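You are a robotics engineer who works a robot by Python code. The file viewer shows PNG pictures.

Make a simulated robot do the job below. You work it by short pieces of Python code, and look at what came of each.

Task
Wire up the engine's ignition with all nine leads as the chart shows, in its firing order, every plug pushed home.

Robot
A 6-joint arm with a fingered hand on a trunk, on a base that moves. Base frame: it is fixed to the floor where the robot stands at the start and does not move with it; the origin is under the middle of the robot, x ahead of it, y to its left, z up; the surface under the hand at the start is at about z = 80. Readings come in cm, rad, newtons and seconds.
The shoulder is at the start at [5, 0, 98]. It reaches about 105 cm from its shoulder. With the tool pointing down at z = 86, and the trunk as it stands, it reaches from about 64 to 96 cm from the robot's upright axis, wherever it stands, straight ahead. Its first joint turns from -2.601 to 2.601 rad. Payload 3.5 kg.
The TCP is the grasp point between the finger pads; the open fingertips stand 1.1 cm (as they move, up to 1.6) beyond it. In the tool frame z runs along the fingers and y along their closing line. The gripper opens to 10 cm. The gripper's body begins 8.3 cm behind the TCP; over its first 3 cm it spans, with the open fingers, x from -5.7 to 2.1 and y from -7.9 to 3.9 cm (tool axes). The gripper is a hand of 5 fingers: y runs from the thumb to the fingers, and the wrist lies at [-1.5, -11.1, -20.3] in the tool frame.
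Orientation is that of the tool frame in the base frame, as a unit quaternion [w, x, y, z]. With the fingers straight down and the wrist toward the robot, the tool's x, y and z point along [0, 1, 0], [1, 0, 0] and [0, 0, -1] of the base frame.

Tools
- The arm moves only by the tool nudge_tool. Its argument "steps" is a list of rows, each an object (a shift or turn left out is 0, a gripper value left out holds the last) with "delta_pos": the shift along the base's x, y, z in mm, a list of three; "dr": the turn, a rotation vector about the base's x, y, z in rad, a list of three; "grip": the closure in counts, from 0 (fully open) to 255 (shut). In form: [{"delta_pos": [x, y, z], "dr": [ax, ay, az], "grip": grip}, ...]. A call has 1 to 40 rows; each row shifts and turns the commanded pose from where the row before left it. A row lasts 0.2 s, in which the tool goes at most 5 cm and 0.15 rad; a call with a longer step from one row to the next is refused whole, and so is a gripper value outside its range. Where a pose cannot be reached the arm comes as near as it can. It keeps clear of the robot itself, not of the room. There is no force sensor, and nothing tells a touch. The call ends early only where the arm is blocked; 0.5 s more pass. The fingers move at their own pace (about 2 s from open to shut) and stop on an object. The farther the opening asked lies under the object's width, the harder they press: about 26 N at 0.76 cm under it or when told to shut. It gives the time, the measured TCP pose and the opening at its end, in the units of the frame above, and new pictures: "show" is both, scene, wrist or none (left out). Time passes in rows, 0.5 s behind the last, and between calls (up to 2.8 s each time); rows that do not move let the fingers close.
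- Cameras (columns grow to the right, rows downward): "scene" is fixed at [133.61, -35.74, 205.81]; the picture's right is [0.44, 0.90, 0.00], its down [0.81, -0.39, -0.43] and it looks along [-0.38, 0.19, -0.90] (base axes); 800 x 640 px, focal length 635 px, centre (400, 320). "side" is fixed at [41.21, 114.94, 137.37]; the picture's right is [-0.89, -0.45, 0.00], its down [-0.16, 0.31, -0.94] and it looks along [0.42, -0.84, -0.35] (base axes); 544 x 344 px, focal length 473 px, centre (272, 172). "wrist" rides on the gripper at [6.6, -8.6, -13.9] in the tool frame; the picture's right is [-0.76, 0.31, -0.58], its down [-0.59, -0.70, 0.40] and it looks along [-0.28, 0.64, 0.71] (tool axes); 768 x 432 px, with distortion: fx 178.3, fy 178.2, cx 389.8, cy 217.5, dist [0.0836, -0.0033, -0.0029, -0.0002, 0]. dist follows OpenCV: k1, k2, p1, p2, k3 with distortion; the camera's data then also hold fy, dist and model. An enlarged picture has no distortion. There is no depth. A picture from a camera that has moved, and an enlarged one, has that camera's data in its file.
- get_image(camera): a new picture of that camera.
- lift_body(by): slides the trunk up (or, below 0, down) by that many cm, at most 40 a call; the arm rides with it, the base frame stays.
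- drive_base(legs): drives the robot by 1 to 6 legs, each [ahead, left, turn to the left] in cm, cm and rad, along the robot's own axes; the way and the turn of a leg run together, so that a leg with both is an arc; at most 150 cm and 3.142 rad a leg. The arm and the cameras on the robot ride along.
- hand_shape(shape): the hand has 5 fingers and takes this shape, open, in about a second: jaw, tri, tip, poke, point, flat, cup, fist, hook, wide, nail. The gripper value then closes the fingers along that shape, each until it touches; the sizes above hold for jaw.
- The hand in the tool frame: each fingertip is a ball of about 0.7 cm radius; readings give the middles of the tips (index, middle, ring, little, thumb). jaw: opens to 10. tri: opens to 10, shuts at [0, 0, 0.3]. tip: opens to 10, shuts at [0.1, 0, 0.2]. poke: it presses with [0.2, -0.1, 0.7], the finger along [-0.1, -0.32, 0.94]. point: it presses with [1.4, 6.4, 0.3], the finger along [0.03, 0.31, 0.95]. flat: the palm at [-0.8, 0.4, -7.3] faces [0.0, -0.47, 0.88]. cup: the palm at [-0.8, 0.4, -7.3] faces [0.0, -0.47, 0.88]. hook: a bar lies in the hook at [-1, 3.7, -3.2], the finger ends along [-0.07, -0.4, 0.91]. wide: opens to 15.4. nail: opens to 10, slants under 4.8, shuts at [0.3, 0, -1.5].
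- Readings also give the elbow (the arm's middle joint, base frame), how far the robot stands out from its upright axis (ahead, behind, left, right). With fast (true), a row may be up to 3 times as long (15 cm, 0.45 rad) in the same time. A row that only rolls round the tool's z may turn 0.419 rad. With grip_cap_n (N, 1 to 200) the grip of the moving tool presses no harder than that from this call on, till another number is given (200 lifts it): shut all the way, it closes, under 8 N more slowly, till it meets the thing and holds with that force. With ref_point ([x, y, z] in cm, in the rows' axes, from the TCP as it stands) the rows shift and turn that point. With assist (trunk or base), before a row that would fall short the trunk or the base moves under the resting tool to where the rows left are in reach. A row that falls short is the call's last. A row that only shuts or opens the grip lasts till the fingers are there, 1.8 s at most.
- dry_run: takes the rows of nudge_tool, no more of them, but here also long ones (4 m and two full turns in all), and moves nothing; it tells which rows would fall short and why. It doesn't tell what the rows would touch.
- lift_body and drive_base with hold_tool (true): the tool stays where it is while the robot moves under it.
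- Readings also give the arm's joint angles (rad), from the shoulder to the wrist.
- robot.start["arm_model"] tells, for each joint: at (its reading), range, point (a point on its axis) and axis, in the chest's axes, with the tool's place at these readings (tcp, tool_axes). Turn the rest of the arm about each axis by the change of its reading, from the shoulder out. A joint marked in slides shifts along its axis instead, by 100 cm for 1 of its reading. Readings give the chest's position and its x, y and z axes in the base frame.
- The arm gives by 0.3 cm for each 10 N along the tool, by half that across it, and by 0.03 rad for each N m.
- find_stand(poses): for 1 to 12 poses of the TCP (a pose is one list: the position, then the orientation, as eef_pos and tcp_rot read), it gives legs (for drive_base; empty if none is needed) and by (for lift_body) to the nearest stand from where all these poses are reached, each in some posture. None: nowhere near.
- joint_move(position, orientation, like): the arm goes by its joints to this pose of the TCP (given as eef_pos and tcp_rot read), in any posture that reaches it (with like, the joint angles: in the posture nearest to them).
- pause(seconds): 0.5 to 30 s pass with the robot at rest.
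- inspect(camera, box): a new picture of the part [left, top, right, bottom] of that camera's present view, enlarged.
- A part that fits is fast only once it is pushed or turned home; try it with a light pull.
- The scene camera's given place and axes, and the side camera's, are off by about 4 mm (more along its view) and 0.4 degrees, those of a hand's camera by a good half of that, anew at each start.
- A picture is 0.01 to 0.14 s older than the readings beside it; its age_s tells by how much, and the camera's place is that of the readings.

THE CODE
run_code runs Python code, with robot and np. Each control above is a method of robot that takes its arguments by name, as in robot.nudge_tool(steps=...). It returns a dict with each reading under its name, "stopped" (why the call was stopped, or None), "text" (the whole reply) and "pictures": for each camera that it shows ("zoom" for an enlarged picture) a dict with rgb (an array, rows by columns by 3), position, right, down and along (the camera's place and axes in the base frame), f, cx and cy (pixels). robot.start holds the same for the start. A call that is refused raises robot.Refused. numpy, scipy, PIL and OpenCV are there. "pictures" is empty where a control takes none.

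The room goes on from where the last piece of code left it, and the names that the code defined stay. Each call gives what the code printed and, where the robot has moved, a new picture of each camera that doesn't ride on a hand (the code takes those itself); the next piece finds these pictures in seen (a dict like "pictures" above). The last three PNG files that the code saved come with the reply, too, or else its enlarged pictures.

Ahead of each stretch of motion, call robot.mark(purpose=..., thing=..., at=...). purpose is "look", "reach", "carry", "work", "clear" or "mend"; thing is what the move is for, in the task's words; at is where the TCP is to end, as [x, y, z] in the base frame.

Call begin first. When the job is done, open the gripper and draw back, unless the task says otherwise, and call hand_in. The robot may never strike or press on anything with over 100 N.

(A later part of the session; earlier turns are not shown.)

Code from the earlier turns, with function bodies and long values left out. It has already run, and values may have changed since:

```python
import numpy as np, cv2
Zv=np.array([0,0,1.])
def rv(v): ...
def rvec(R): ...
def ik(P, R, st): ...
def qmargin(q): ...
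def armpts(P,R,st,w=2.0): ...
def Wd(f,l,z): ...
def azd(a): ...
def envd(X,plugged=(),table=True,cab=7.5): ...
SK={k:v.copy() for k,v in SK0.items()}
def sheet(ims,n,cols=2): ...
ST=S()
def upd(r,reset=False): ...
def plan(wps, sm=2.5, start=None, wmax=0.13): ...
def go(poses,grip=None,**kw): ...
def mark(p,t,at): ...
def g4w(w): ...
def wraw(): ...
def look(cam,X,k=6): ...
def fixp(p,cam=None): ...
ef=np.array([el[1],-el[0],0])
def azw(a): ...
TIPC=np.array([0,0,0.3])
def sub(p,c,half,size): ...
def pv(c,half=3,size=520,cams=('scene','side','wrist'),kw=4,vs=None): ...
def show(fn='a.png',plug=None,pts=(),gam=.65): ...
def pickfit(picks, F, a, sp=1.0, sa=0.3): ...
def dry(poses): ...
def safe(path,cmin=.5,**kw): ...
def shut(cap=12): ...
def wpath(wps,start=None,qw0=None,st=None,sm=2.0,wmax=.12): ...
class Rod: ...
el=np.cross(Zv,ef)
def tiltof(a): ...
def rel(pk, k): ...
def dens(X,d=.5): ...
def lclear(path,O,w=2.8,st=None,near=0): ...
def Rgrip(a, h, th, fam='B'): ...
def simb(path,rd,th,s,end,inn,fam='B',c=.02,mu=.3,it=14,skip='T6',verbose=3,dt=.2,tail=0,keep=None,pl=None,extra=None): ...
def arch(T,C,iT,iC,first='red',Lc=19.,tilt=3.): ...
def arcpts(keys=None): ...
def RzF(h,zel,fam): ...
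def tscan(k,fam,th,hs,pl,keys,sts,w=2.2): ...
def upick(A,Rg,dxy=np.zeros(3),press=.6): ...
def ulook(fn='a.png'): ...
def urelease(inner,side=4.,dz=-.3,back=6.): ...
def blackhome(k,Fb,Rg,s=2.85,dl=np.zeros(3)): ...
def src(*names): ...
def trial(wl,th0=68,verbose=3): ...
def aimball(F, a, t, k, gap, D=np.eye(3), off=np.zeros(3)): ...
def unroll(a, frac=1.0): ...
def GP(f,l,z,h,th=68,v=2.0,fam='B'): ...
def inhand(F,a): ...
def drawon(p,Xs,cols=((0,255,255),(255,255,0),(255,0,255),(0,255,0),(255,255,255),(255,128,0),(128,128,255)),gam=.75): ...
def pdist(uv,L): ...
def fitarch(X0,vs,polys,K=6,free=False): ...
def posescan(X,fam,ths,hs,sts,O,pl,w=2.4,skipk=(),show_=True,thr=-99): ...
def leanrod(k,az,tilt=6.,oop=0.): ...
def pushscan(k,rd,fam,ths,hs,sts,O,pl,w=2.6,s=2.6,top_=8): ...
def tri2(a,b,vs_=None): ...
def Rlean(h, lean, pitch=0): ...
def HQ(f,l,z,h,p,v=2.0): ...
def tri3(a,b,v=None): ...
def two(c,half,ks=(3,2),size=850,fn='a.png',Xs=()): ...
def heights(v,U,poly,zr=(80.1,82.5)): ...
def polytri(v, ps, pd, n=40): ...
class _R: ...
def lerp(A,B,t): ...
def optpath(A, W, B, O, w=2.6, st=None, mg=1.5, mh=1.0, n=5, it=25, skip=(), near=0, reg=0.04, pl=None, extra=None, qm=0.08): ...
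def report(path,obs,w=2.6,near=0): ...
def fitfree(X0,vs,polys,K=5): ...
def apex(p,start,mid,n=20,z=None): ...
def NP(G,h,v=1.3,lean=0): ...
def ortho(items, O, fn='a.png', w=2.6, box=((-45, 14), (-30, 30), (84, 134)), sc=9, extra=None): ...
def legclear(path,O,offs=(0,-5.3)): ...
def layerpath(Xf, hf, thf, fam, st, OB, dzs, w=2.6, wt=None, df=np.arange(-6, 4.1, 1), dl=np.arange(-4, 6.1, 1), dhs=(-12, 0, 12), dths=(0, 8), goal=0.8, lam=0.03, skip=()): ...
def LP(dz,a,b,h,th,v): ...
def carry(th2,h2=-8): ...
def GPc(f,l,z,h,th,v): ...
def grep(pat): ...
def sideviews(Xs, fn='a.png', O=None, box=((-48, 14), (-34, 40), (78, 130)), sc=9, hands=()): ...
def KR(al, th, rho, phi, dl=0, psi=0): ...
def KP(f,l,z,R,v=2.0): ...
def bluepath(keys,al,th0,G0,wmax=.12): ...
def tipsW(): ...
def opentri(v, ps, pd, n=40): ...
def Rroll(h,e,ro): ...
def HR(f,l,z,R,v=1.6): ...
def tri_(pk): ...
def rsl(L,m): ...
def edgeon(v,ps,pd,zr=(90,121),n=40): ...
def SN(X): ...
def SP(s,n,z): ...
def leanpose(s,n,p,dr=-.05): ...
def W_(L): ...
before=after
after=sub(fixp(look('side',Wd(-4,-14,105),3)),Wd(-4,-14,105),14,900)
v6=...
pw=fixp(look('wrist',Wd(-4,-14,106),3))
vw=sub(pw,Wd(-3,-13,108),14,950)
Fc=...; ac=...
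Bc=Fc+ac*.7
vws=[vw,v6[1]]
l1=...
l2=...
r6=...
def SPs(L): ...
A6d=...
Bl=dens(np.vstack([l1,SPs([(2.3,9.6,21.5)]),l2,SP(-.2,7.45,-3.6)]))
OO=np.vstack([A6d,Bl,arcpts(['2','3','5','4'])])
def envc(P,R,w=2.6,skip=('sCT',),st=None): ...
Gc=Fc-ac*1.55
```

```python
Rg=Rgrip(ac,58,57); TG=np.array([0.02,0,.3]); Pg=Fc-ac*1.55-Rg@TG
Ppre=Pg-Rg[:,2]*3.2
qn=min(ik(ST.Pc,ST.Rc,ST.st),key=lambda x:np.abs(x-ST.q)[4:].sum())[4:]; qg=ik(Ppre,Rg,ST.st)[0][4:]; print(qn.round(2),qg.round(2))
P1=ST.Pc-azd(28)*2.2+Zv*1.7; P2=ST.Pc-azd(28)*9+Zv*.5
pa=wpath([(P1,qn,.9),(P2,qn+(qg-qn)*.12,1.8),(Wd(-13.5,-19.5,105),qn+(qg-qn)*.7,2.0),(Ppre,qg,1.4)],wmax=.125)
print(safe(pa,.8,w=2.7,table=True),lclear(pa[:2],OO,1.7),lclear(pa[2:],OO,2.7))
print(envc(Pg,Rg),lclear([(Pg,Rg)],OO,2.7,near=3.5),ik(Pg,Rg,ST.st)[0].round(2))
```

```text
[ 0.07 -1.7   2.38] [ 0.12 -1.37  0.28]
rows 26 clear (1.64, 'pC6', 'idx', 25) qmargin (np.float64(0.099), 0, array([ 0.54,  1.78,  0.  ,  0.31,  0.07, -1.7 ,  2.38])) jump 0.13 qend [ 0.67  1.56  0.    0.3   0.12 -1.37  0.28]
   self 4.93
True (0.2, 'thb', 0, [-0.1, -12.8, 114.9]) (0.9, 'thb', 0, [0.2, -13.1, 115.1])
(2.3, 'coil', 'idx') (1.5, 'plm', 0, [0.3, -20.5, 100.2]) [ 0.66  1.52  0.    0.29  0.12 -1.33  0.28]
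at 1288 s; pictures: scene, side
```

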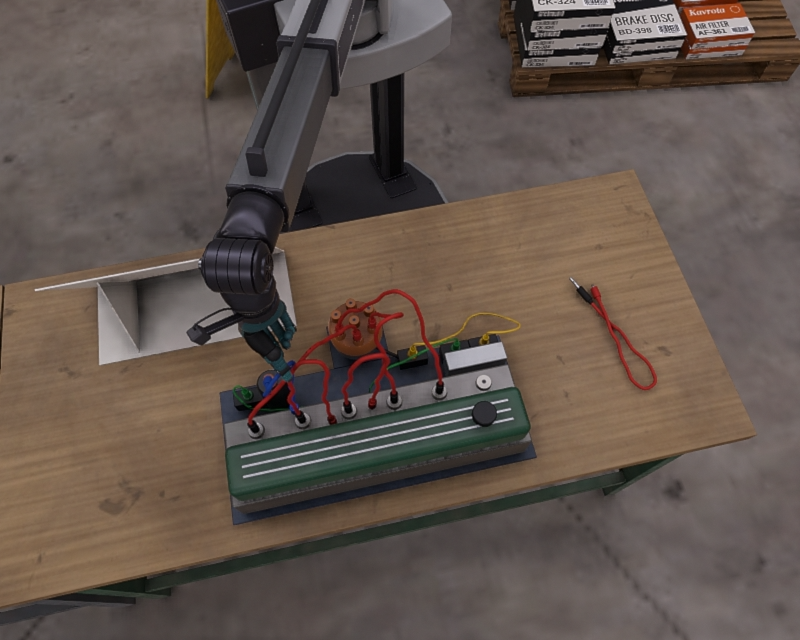

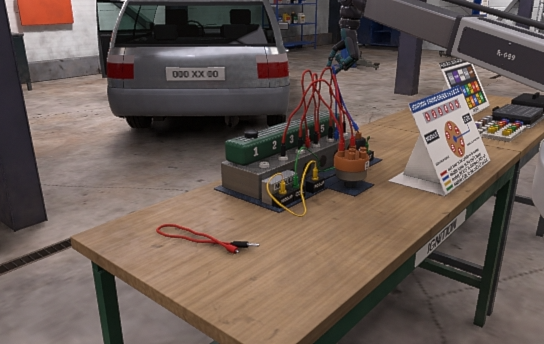

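```python
mark('reach','blue plug at the coil tower',Pg)
go(pa,grip={1:g4w(2.8)})
pv(Fc-ac*2.2,3.6,size=620,kw=4); show('a.png',(Fc,ac,'blue'),pts=tipsW(),gam=.55)
```

```text
t 1294.1 P [ 88.4  -42.84  97.46] E [ -6.086 -19.36   97.46 ] err [ 0.093  0.102 -0.051] rerr [-0.005 -0.004  0.001] w 2.46 stopped None
   q [ 0.668  1.557  0.     0.3    0.124 -1.363  0.278] stand [-84.614  10.88  120.97 ] -0.035 idx [0.04 2.12 0.38] thb [ 0.   -2.27  0.3 ]
at 1294 s; pictures: scene, side, a.png
```

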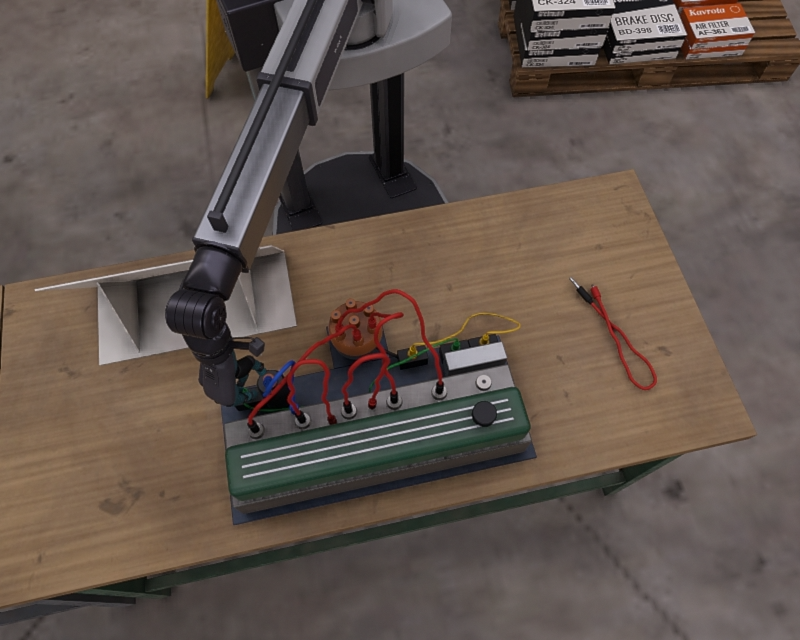

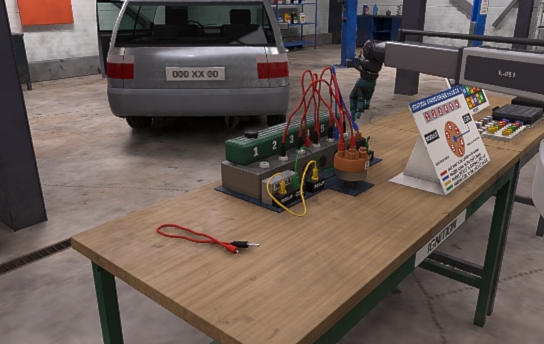

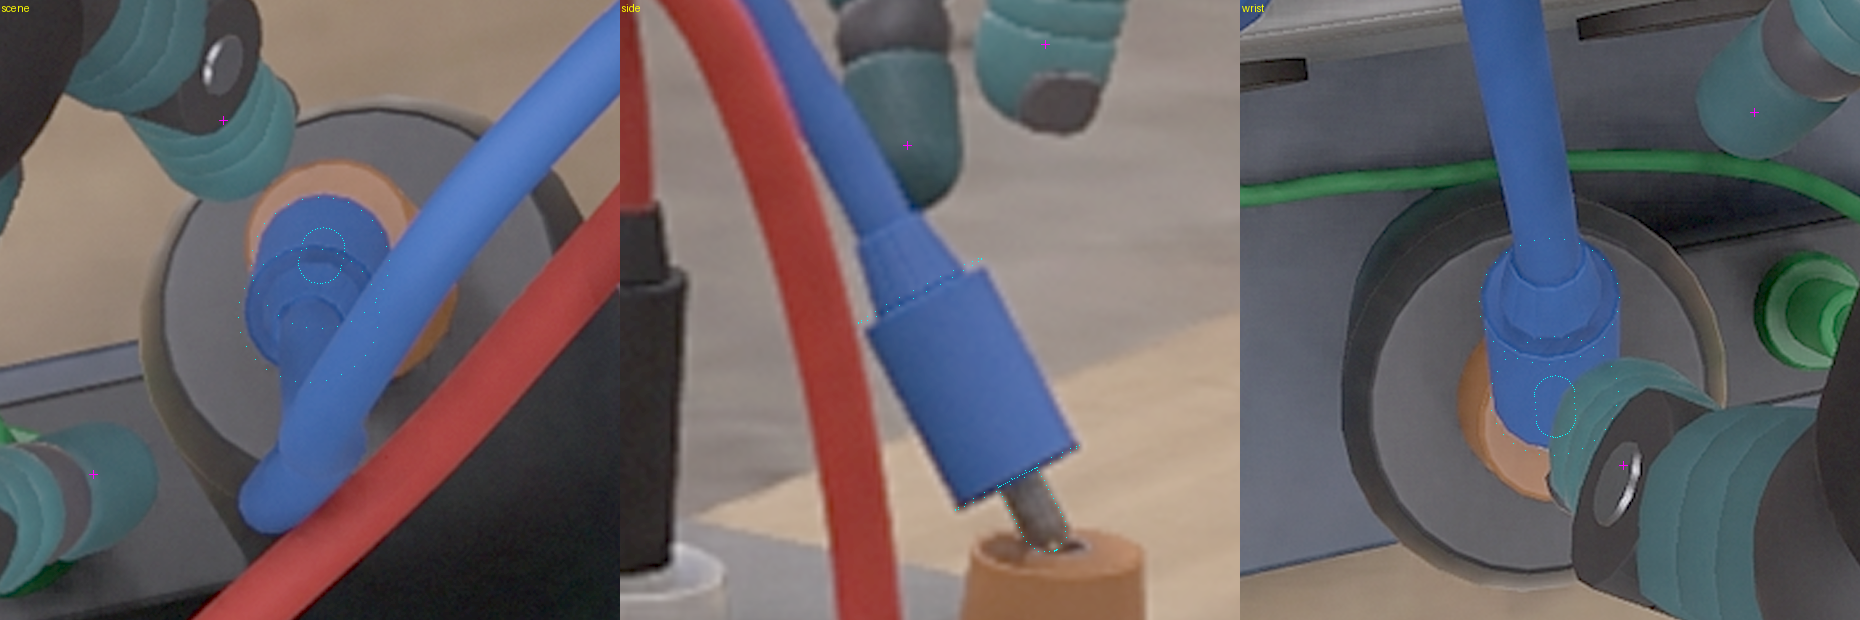

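```python
TG=np.array([0.02,.1,.36]); Pg=Fc-ac*1.55-Rg@TG
go(plan([(Pg,Rg,.8)],sm=1.5))
pv(Fc-ac*1.5,3.0,size=620,kw=4); show('a.png',(Fc,ac,'blue'),pts=tipsW()+[Fc-ac*1.55],gam=.55)
```

```text
t 1295.7 P [ 87.93 -41.33  94.96] E [ -6.896 -18.002  94.96 ] err [0.118 0.037 0.121] rerr [-0.002 -0.003  0.002] w 2.46 stopped None
   q [ 0.656  1.524  0.     0.288  0.122 -1.328  0.284] stand [-84.617  10.89  120.97 ] -0.035 idx [0.04 2.12 0.38] thb [ 0.   -2.27  0.3 ]
at 1296 s; pictures: scene, side, a.png
```

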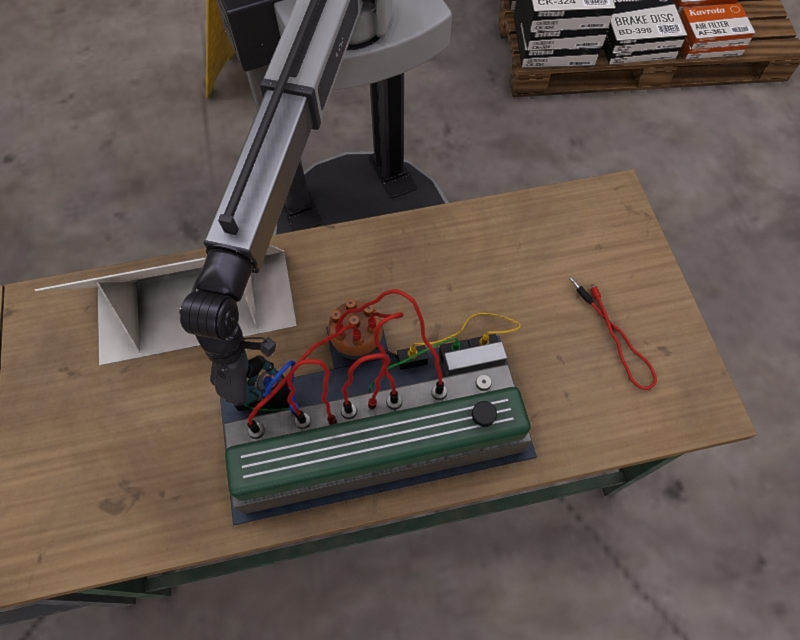

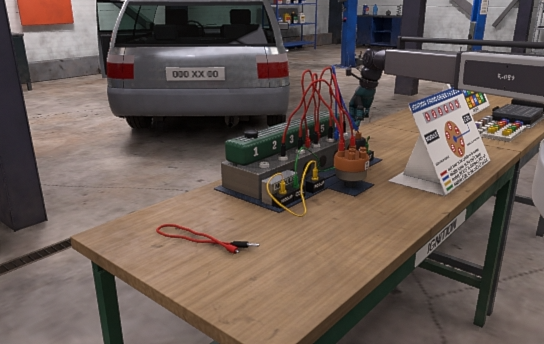

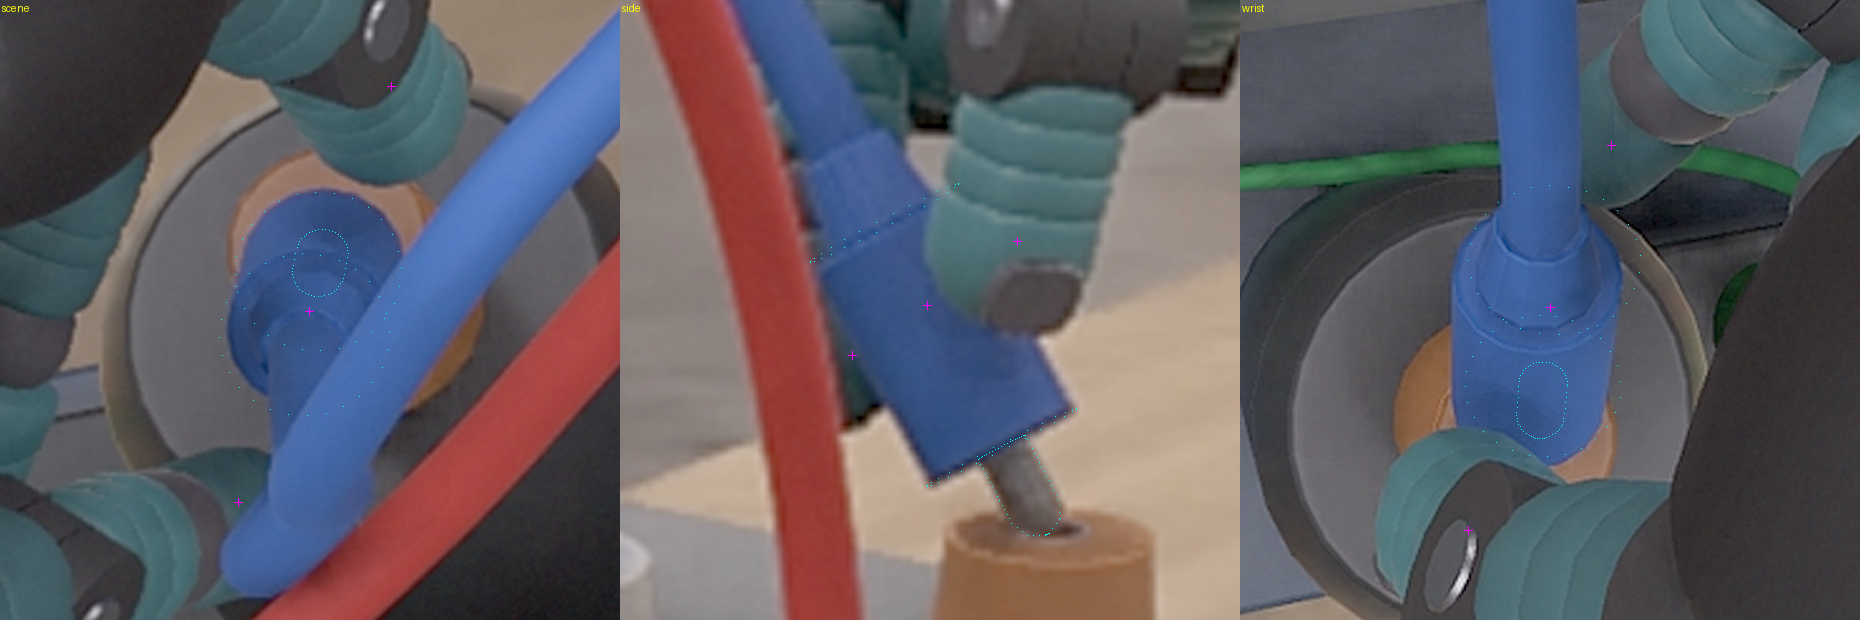

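```python
shut(9)
pv(Fc-ac*.8,2.6,size=620,kw=5); show('a.png',(Fc,ac,'blue'),pts=tipsW()+[SK['CT']],gam=.55)
```

```text
t 1297.4 P [ 87.91 -41.33  94.99] E [ -6.915 -18.007  94.99 ] err [0.098 0.037 0.151] rerr [-0.002 -0.003  0.002] w 1.22 stopped None
   q [ 0.656  1.524  0.     0.288  0.122 -1.33   0.284] stand [-84.629  10.897 120.97 ] -0.035 idx [0.09 1.14 0.3 ] thb [ 0.02 -1.29  0.29]
at 1297 s; pictures: scene, side, a.png
```

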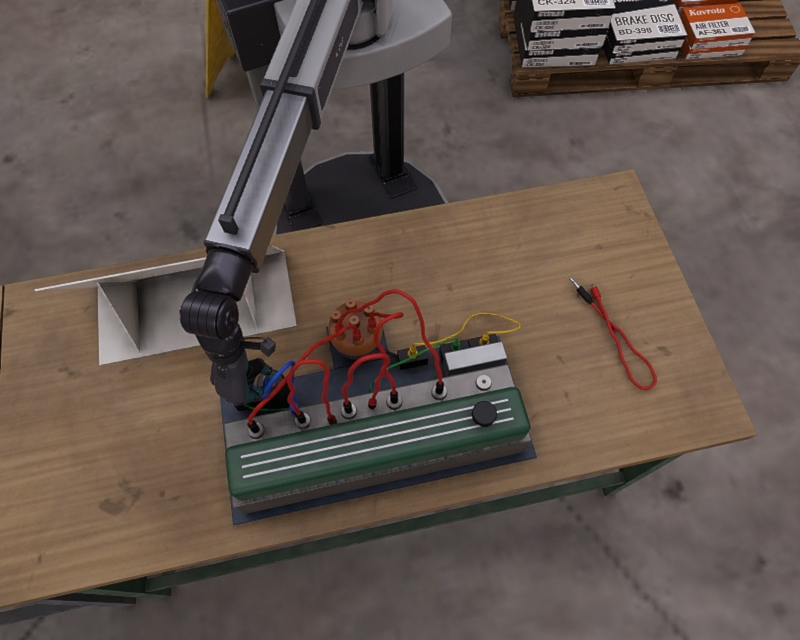

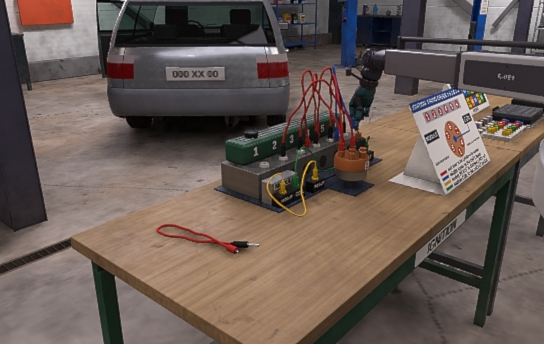

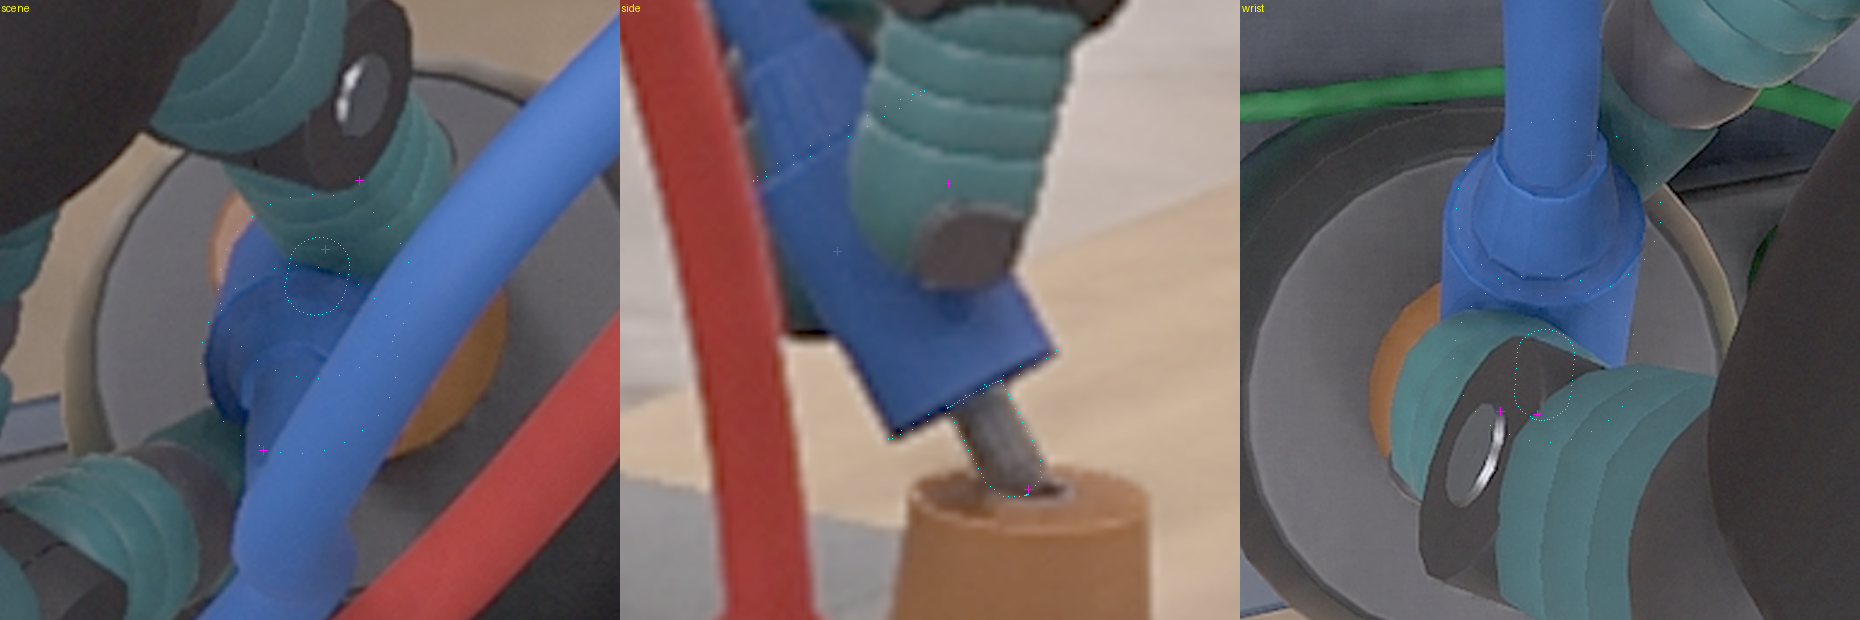

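```python
Bt=ST.Rc.T@(Bc-ST.Pc); at_=ST.Rc.T@ac; Ru=RzF(56,61,'B'); R0=ST.Rc.copy(); dv=rvec(Ru@R0.T); Bend=SK['CT']+Zv*.14
wps=[]
for t in np.linspace(0,1,7)[1:]:
    R=rv(dv*t)@R0; wps.append((Bc+(Bend-Bc)*t-R@Bt,R,.6))
ps_=plan(wps,sm=1.5,wmax=.08); print(len(ps_),min(envc(P,R,1.4) for P,R in ps_),tiltof(Ru@at_),lclear(ps_,A6d,1.4))
mark('work','blue plug into the coil tower',ps_[-1][0]-Zv*.9)
if dry(ps_):
    go(ps_); pv(SK['CT']+Zv*1.6,2.6,size=620,kw=5); show('a.png',(ST.Pc+ST.Rc@(Bt-.7*at_),ST.Rc@at_,'blue'),pts=tipsW()+[SK['CT']],gam=.55)
```

```text
9 (1.4, 'chart', 'boom') [-2.2 -3.3] (1.7, 'plm', 0, [0.3, -20.5, 100.2])
t 1299.6 P [ 86.57 -40.79  95.24] E [ -8.345 -17.795  95.24 ] err [0.276 0.081 0.046] rerr [ 0.002 -0.003 -0.001] w 1.28 stopped None
   q [ 0.733  1.435  0.     0.173  0.525 -0.777 -0.017] stand [-84.66  10.9  120.97] -0.035 idx [0.12 1.29 0.31] thb [ 0.02 -1.29  0.29]
at 1300 s; pictures: scene, side, a.png
```

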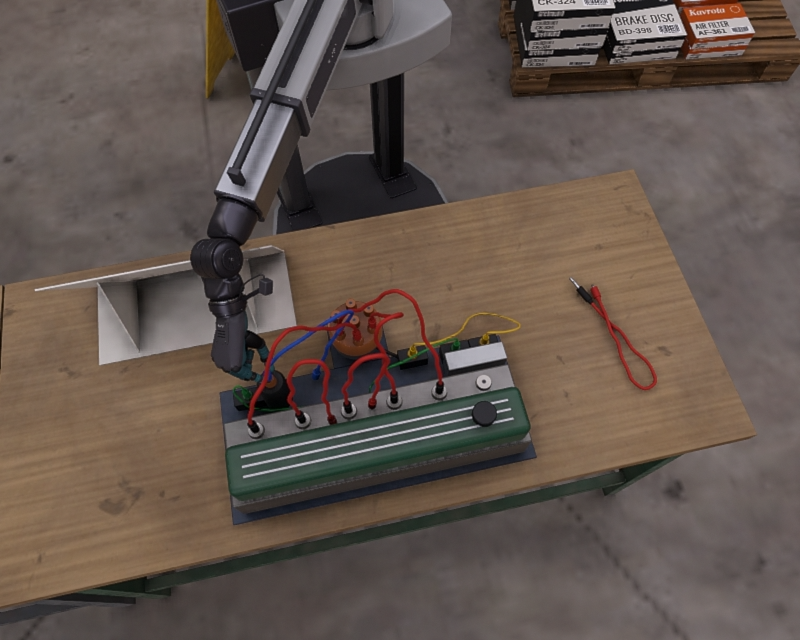

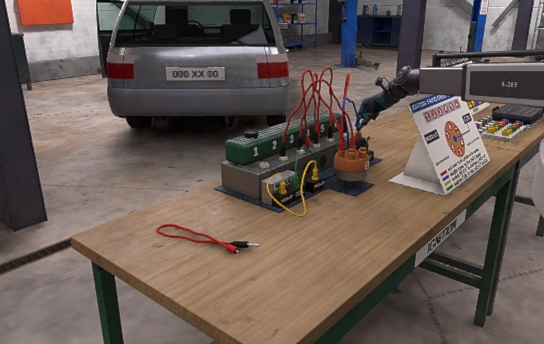

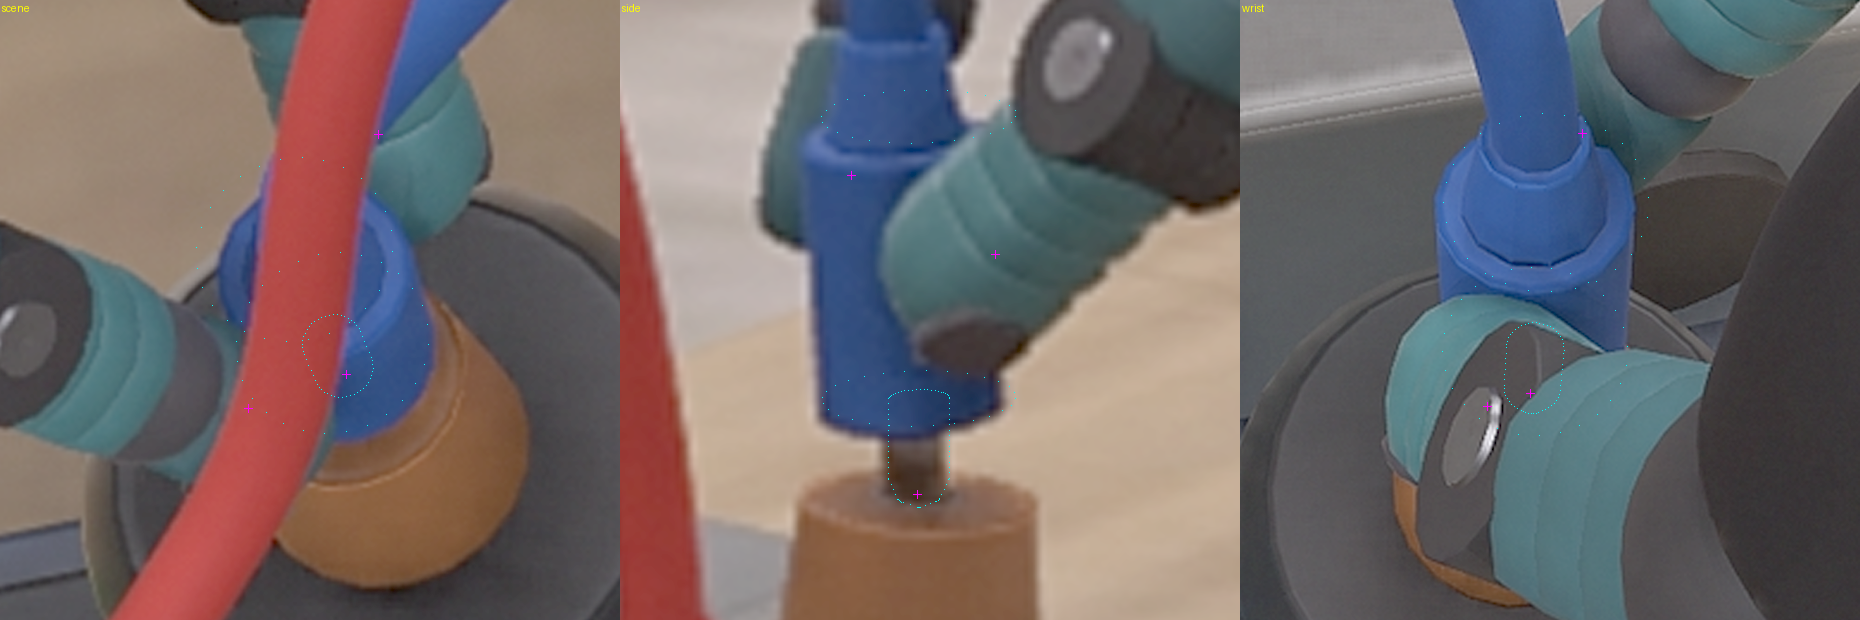

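```python
Fc,ac=pickfit([(0,910,408),(0,343,353),(-2.35,898,138),(-2.35,317,265),(-2.35,1534,212),(None,914,470)],SK['CT']+Zv*.75,-Zv)
Bc=Fc+ac*.7; d=Bc-SK['CT']; print('ball',np.round([d@ef,d@el,d[2]],2),'tilt',tiltof(ac)); inhand(Fc,ac)
G=np.mean(tipsW(),0); d=G-SK['CT']; print('pinch',np.round([d@ef,d@el,d[2]],2)); G=Fc-ac*1.55; d=G-SK['CT']; print('axis at pinch',np.round([d@ef,d@el,d[2]],2))
vs=two(Wd(-9,-9,100),16,ks=(3,3),size=900,fn='b.png')
```

```text
resid [0.01, 0.03, 0.04, 0.03, 0.06, 0.02]
ball [0.04 0.02 0.04] tilt [-3.1 -5. ]
in hand [-0.82  0.11  1.78] [-0.572  0.004  0.82 ] th 55.1 [(1.74, [-0.06, 1.18, -0.04]), (1.71, [-0.14, -1.4, -0.09])]
pinch [0.01 0.2  2.46]
axis at pinch [0.16 0.22 2.28]
at 1300 s; pictures: b.png
```

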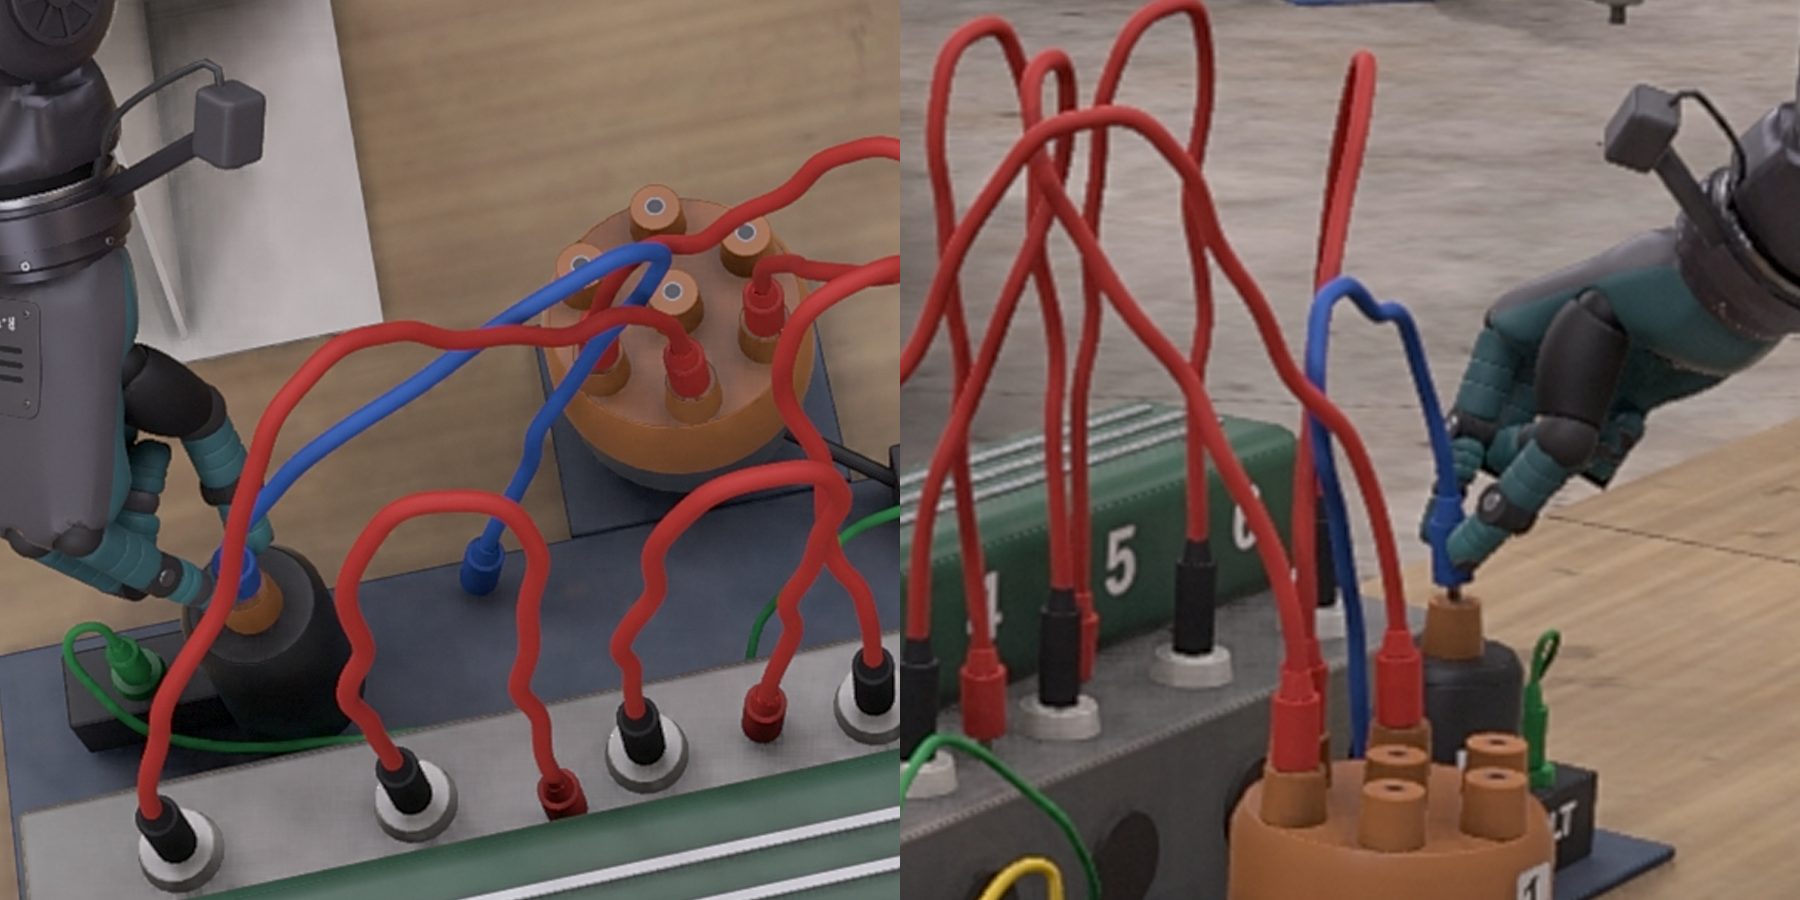

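```python
P1=ST.Pc-ef*.15-el*.2-Zv*.2
go(plan([(P1,None,.2)],sm=1)); shut(200)
P2=P1-Zv*1.3; go(plan([(P2,None,.35)],sm=1))
pv(SK['CT']+Zv*1.2,2.4,size=620,kw=5); show('a.png',(SK['CT'],-Zv,'blue'),pts=tipsW()+[SK['CT']],gam=.55)
```

```text
t 1301.0 P [ 86.17 -40.88  95.1 ] E [ -8.712 -17.976  95.1  ] err [0.069 0.15  0.106] rerr [ 0.003 -0.004 -0.003] w 1.28 stopped None
   q [ 0.737  1.433  0.     0.173  0.529 -0.777 -0.024] stand [-84.675  10.917 120.98 ] -0.035 idx [0.12 1.29 0.31] thb [ 0.11 -1.31  0.28]
t 1301.9 P [ 86.17 -40.87  95.07] E [ -8.715 -17.967  95.07 ] err [0.069 0.16  0.076] rerr [ 0.003 -0.004 -0.003] w 1.07 stopped None
   q [ 0.737  1.433  0.     0.173  0.531 -0.777 -0.024] stand [-84.675  10.917 120.98 ] -0.035 idx [0.1  1.22 0.38] thb [ 0.   -1.13  0.38]
t 1303.3 P [ 86.25 -40.95  94.26] E [ -8.618 -18.026  94.26 ] err [0.149 0.08  0.566] rerr [ 0.002 -0.007 -0.002] w 1.07 stopped None
   q [ 0.738  1.417  0.     0.175  0.543 -0.763 -0.04 ] stand [-84.713  10.99  121.08 ] -0.035 idx [0.1  1.22 0.38] thb [ 0.2  -1.14  0.22]
at 1303 s; pictures: scene, side, a.png
```

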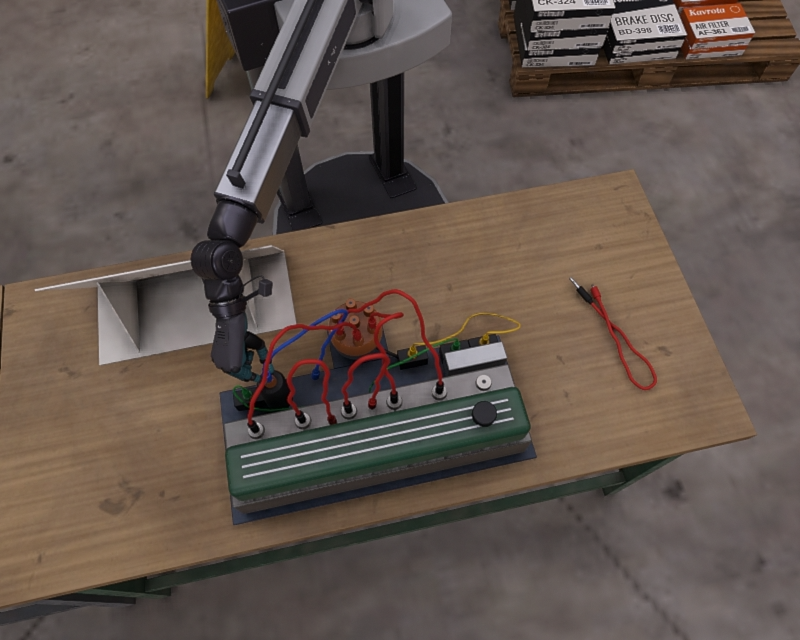

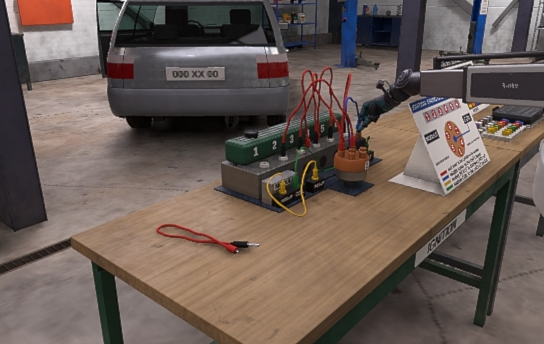

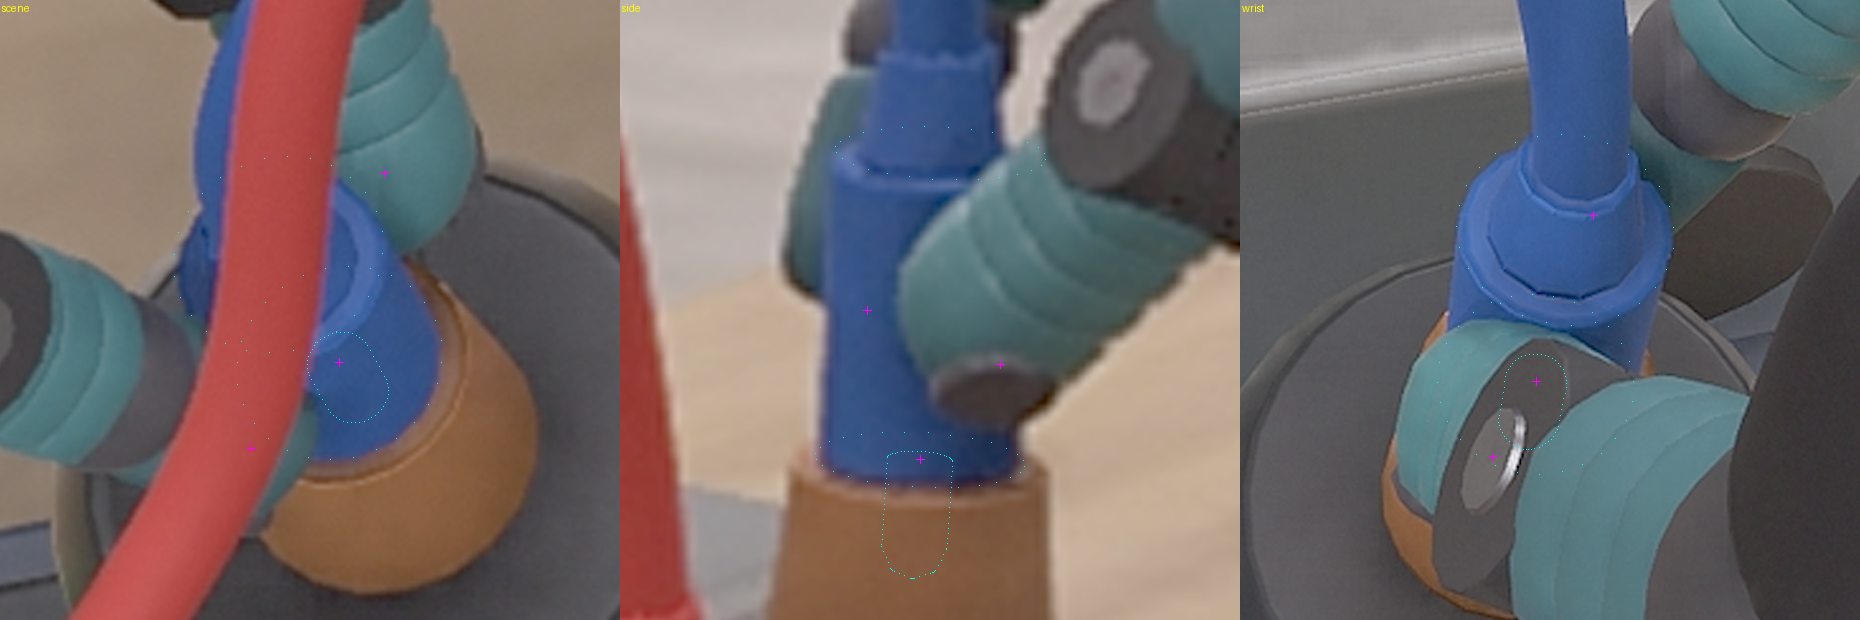

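```python
go(plan([(ST.Pc+Zv*.85,None,.3)],sm=1))
pv(SK['CT']+Zv*1.2,2.4,size=620,kw=5,cams=('scene','side')); show('a.png',(SK['CT'],-Zv,'blue'),pts=tipsW()+[SK['CT']],gam=.55)
```

```text
t 1304.3 P [ 86.17 -41.01  94.54] E [ -8.682 -18.103  94.54 ] err [ 0.069  0.02  -0.004] rerr [ 0.003 -0.    -0.   ] w 1.01 stopped None
   q [ 0.738  1.424  0.     0.173  0.534 -0.77  -0.031] stand [-84.545  11.062 121.02 ] -0.035 idx [0.1  1.22 0.38] thb [-0.05 -1.2   0.31]
at 1304 s; pictures: scene, side, a.png
```

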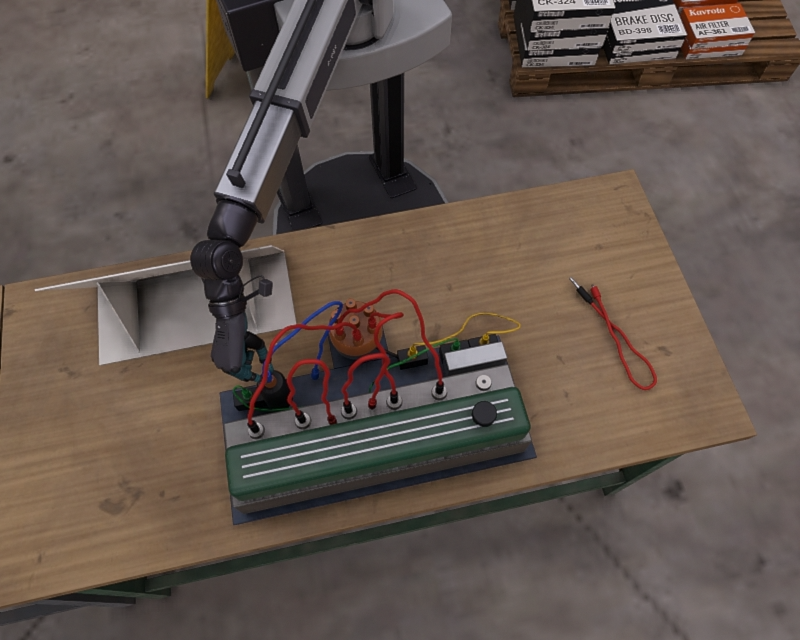

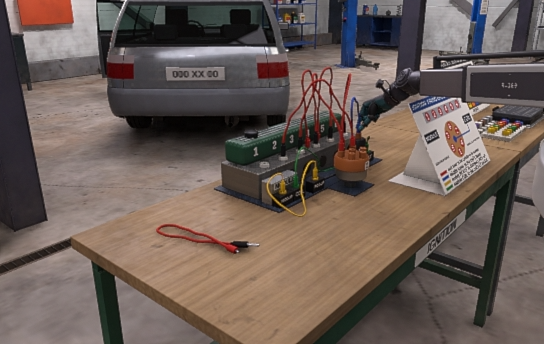

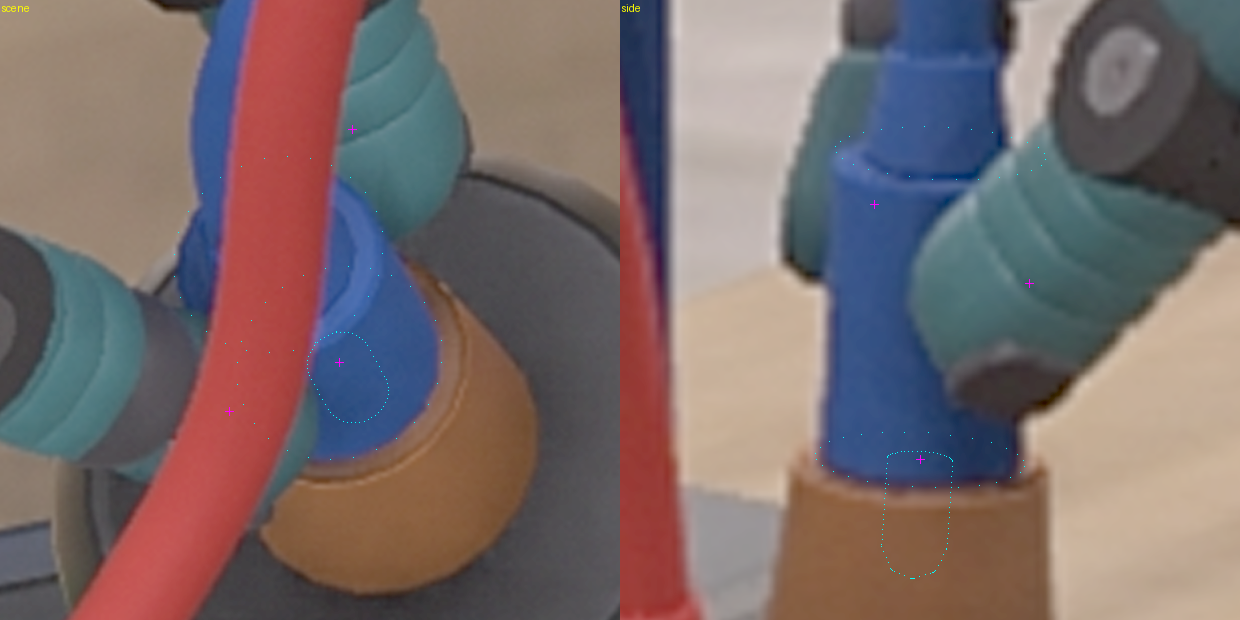

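```python
go(plan([(ST.Pc-Zv*.55,None,.3)],sm=1))
P1=ST.Pc+Zv*.35; P2=P1-azd(56)*2.0+Zv*3.2
pr=[(P1,ST.Rc)]*3+plan([(P2,None,1.)],start=(P1,ST.Rc),sm=2)
mark('clear','blue plug at the coil tower',P2)
if safe(pr[3:],.5,w=2.6,table=True,skip=('sCT',)):
    go(pr,grip=g4w(2.7)); ST.plugged.append('CT')
    vs=two(Wd(-10,-9,96),16,ks=(3,3),size=900,fn='b.png'); wraw(); pw=fixp(look('wrist',Wd(-10,-9,94),2)); vw=sub(pw,Wd(-10,-9,96),16,900); sheet([drawon(vs[0],[]),drawon(vw,[])],'c.png',2)
```

```text
t 1305.3 P [ 86.01 -40.95  94.37] E [ -8.852 -18.082  94.37 ] err [-0.091  0.08   0.376] rerr [ 0.003 -0.005 -0.001] w 1.02 stopped None
   q [ 0.738  1.421  0.     0.175  0.539 -0.766 -0.035] stand [-84.686  10.966 121.11 ] -0.035 idx [0.1  1.22 0.38] thb [-0.05 -1.2   0.31]
rows 6 clear (0.73, 'chart', 'boom', 0) qmargin (np.float64(0.761), 0, array([ 0.74,  1.42,  0.  ,  0.17,  0.53, -0.77, -0.04])) jump 0.01 qend [ 0.77  1.47  0.    0.17  0.53 -0.82 -0.04]
   self 4.84
t 1307.7 P [ 84.85 -42.19  97.62] E [ -9.689 -19.559  97.62 ] err [0.224 0.19  0.076] rerr [ 0.004 -0.002 -0.   ] w 2.47 stopped None
   q [ 0.766  1.47   0.     0.169  0.531 -0.824 -0.031] stand [-84.635  11.009 121.06 ] -0.035 idx [0.02 2.1  0.37] thb [ 0.02 -2.12  0.29]
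at 1308 s; pictures: scene, side, b.png, c.png
```

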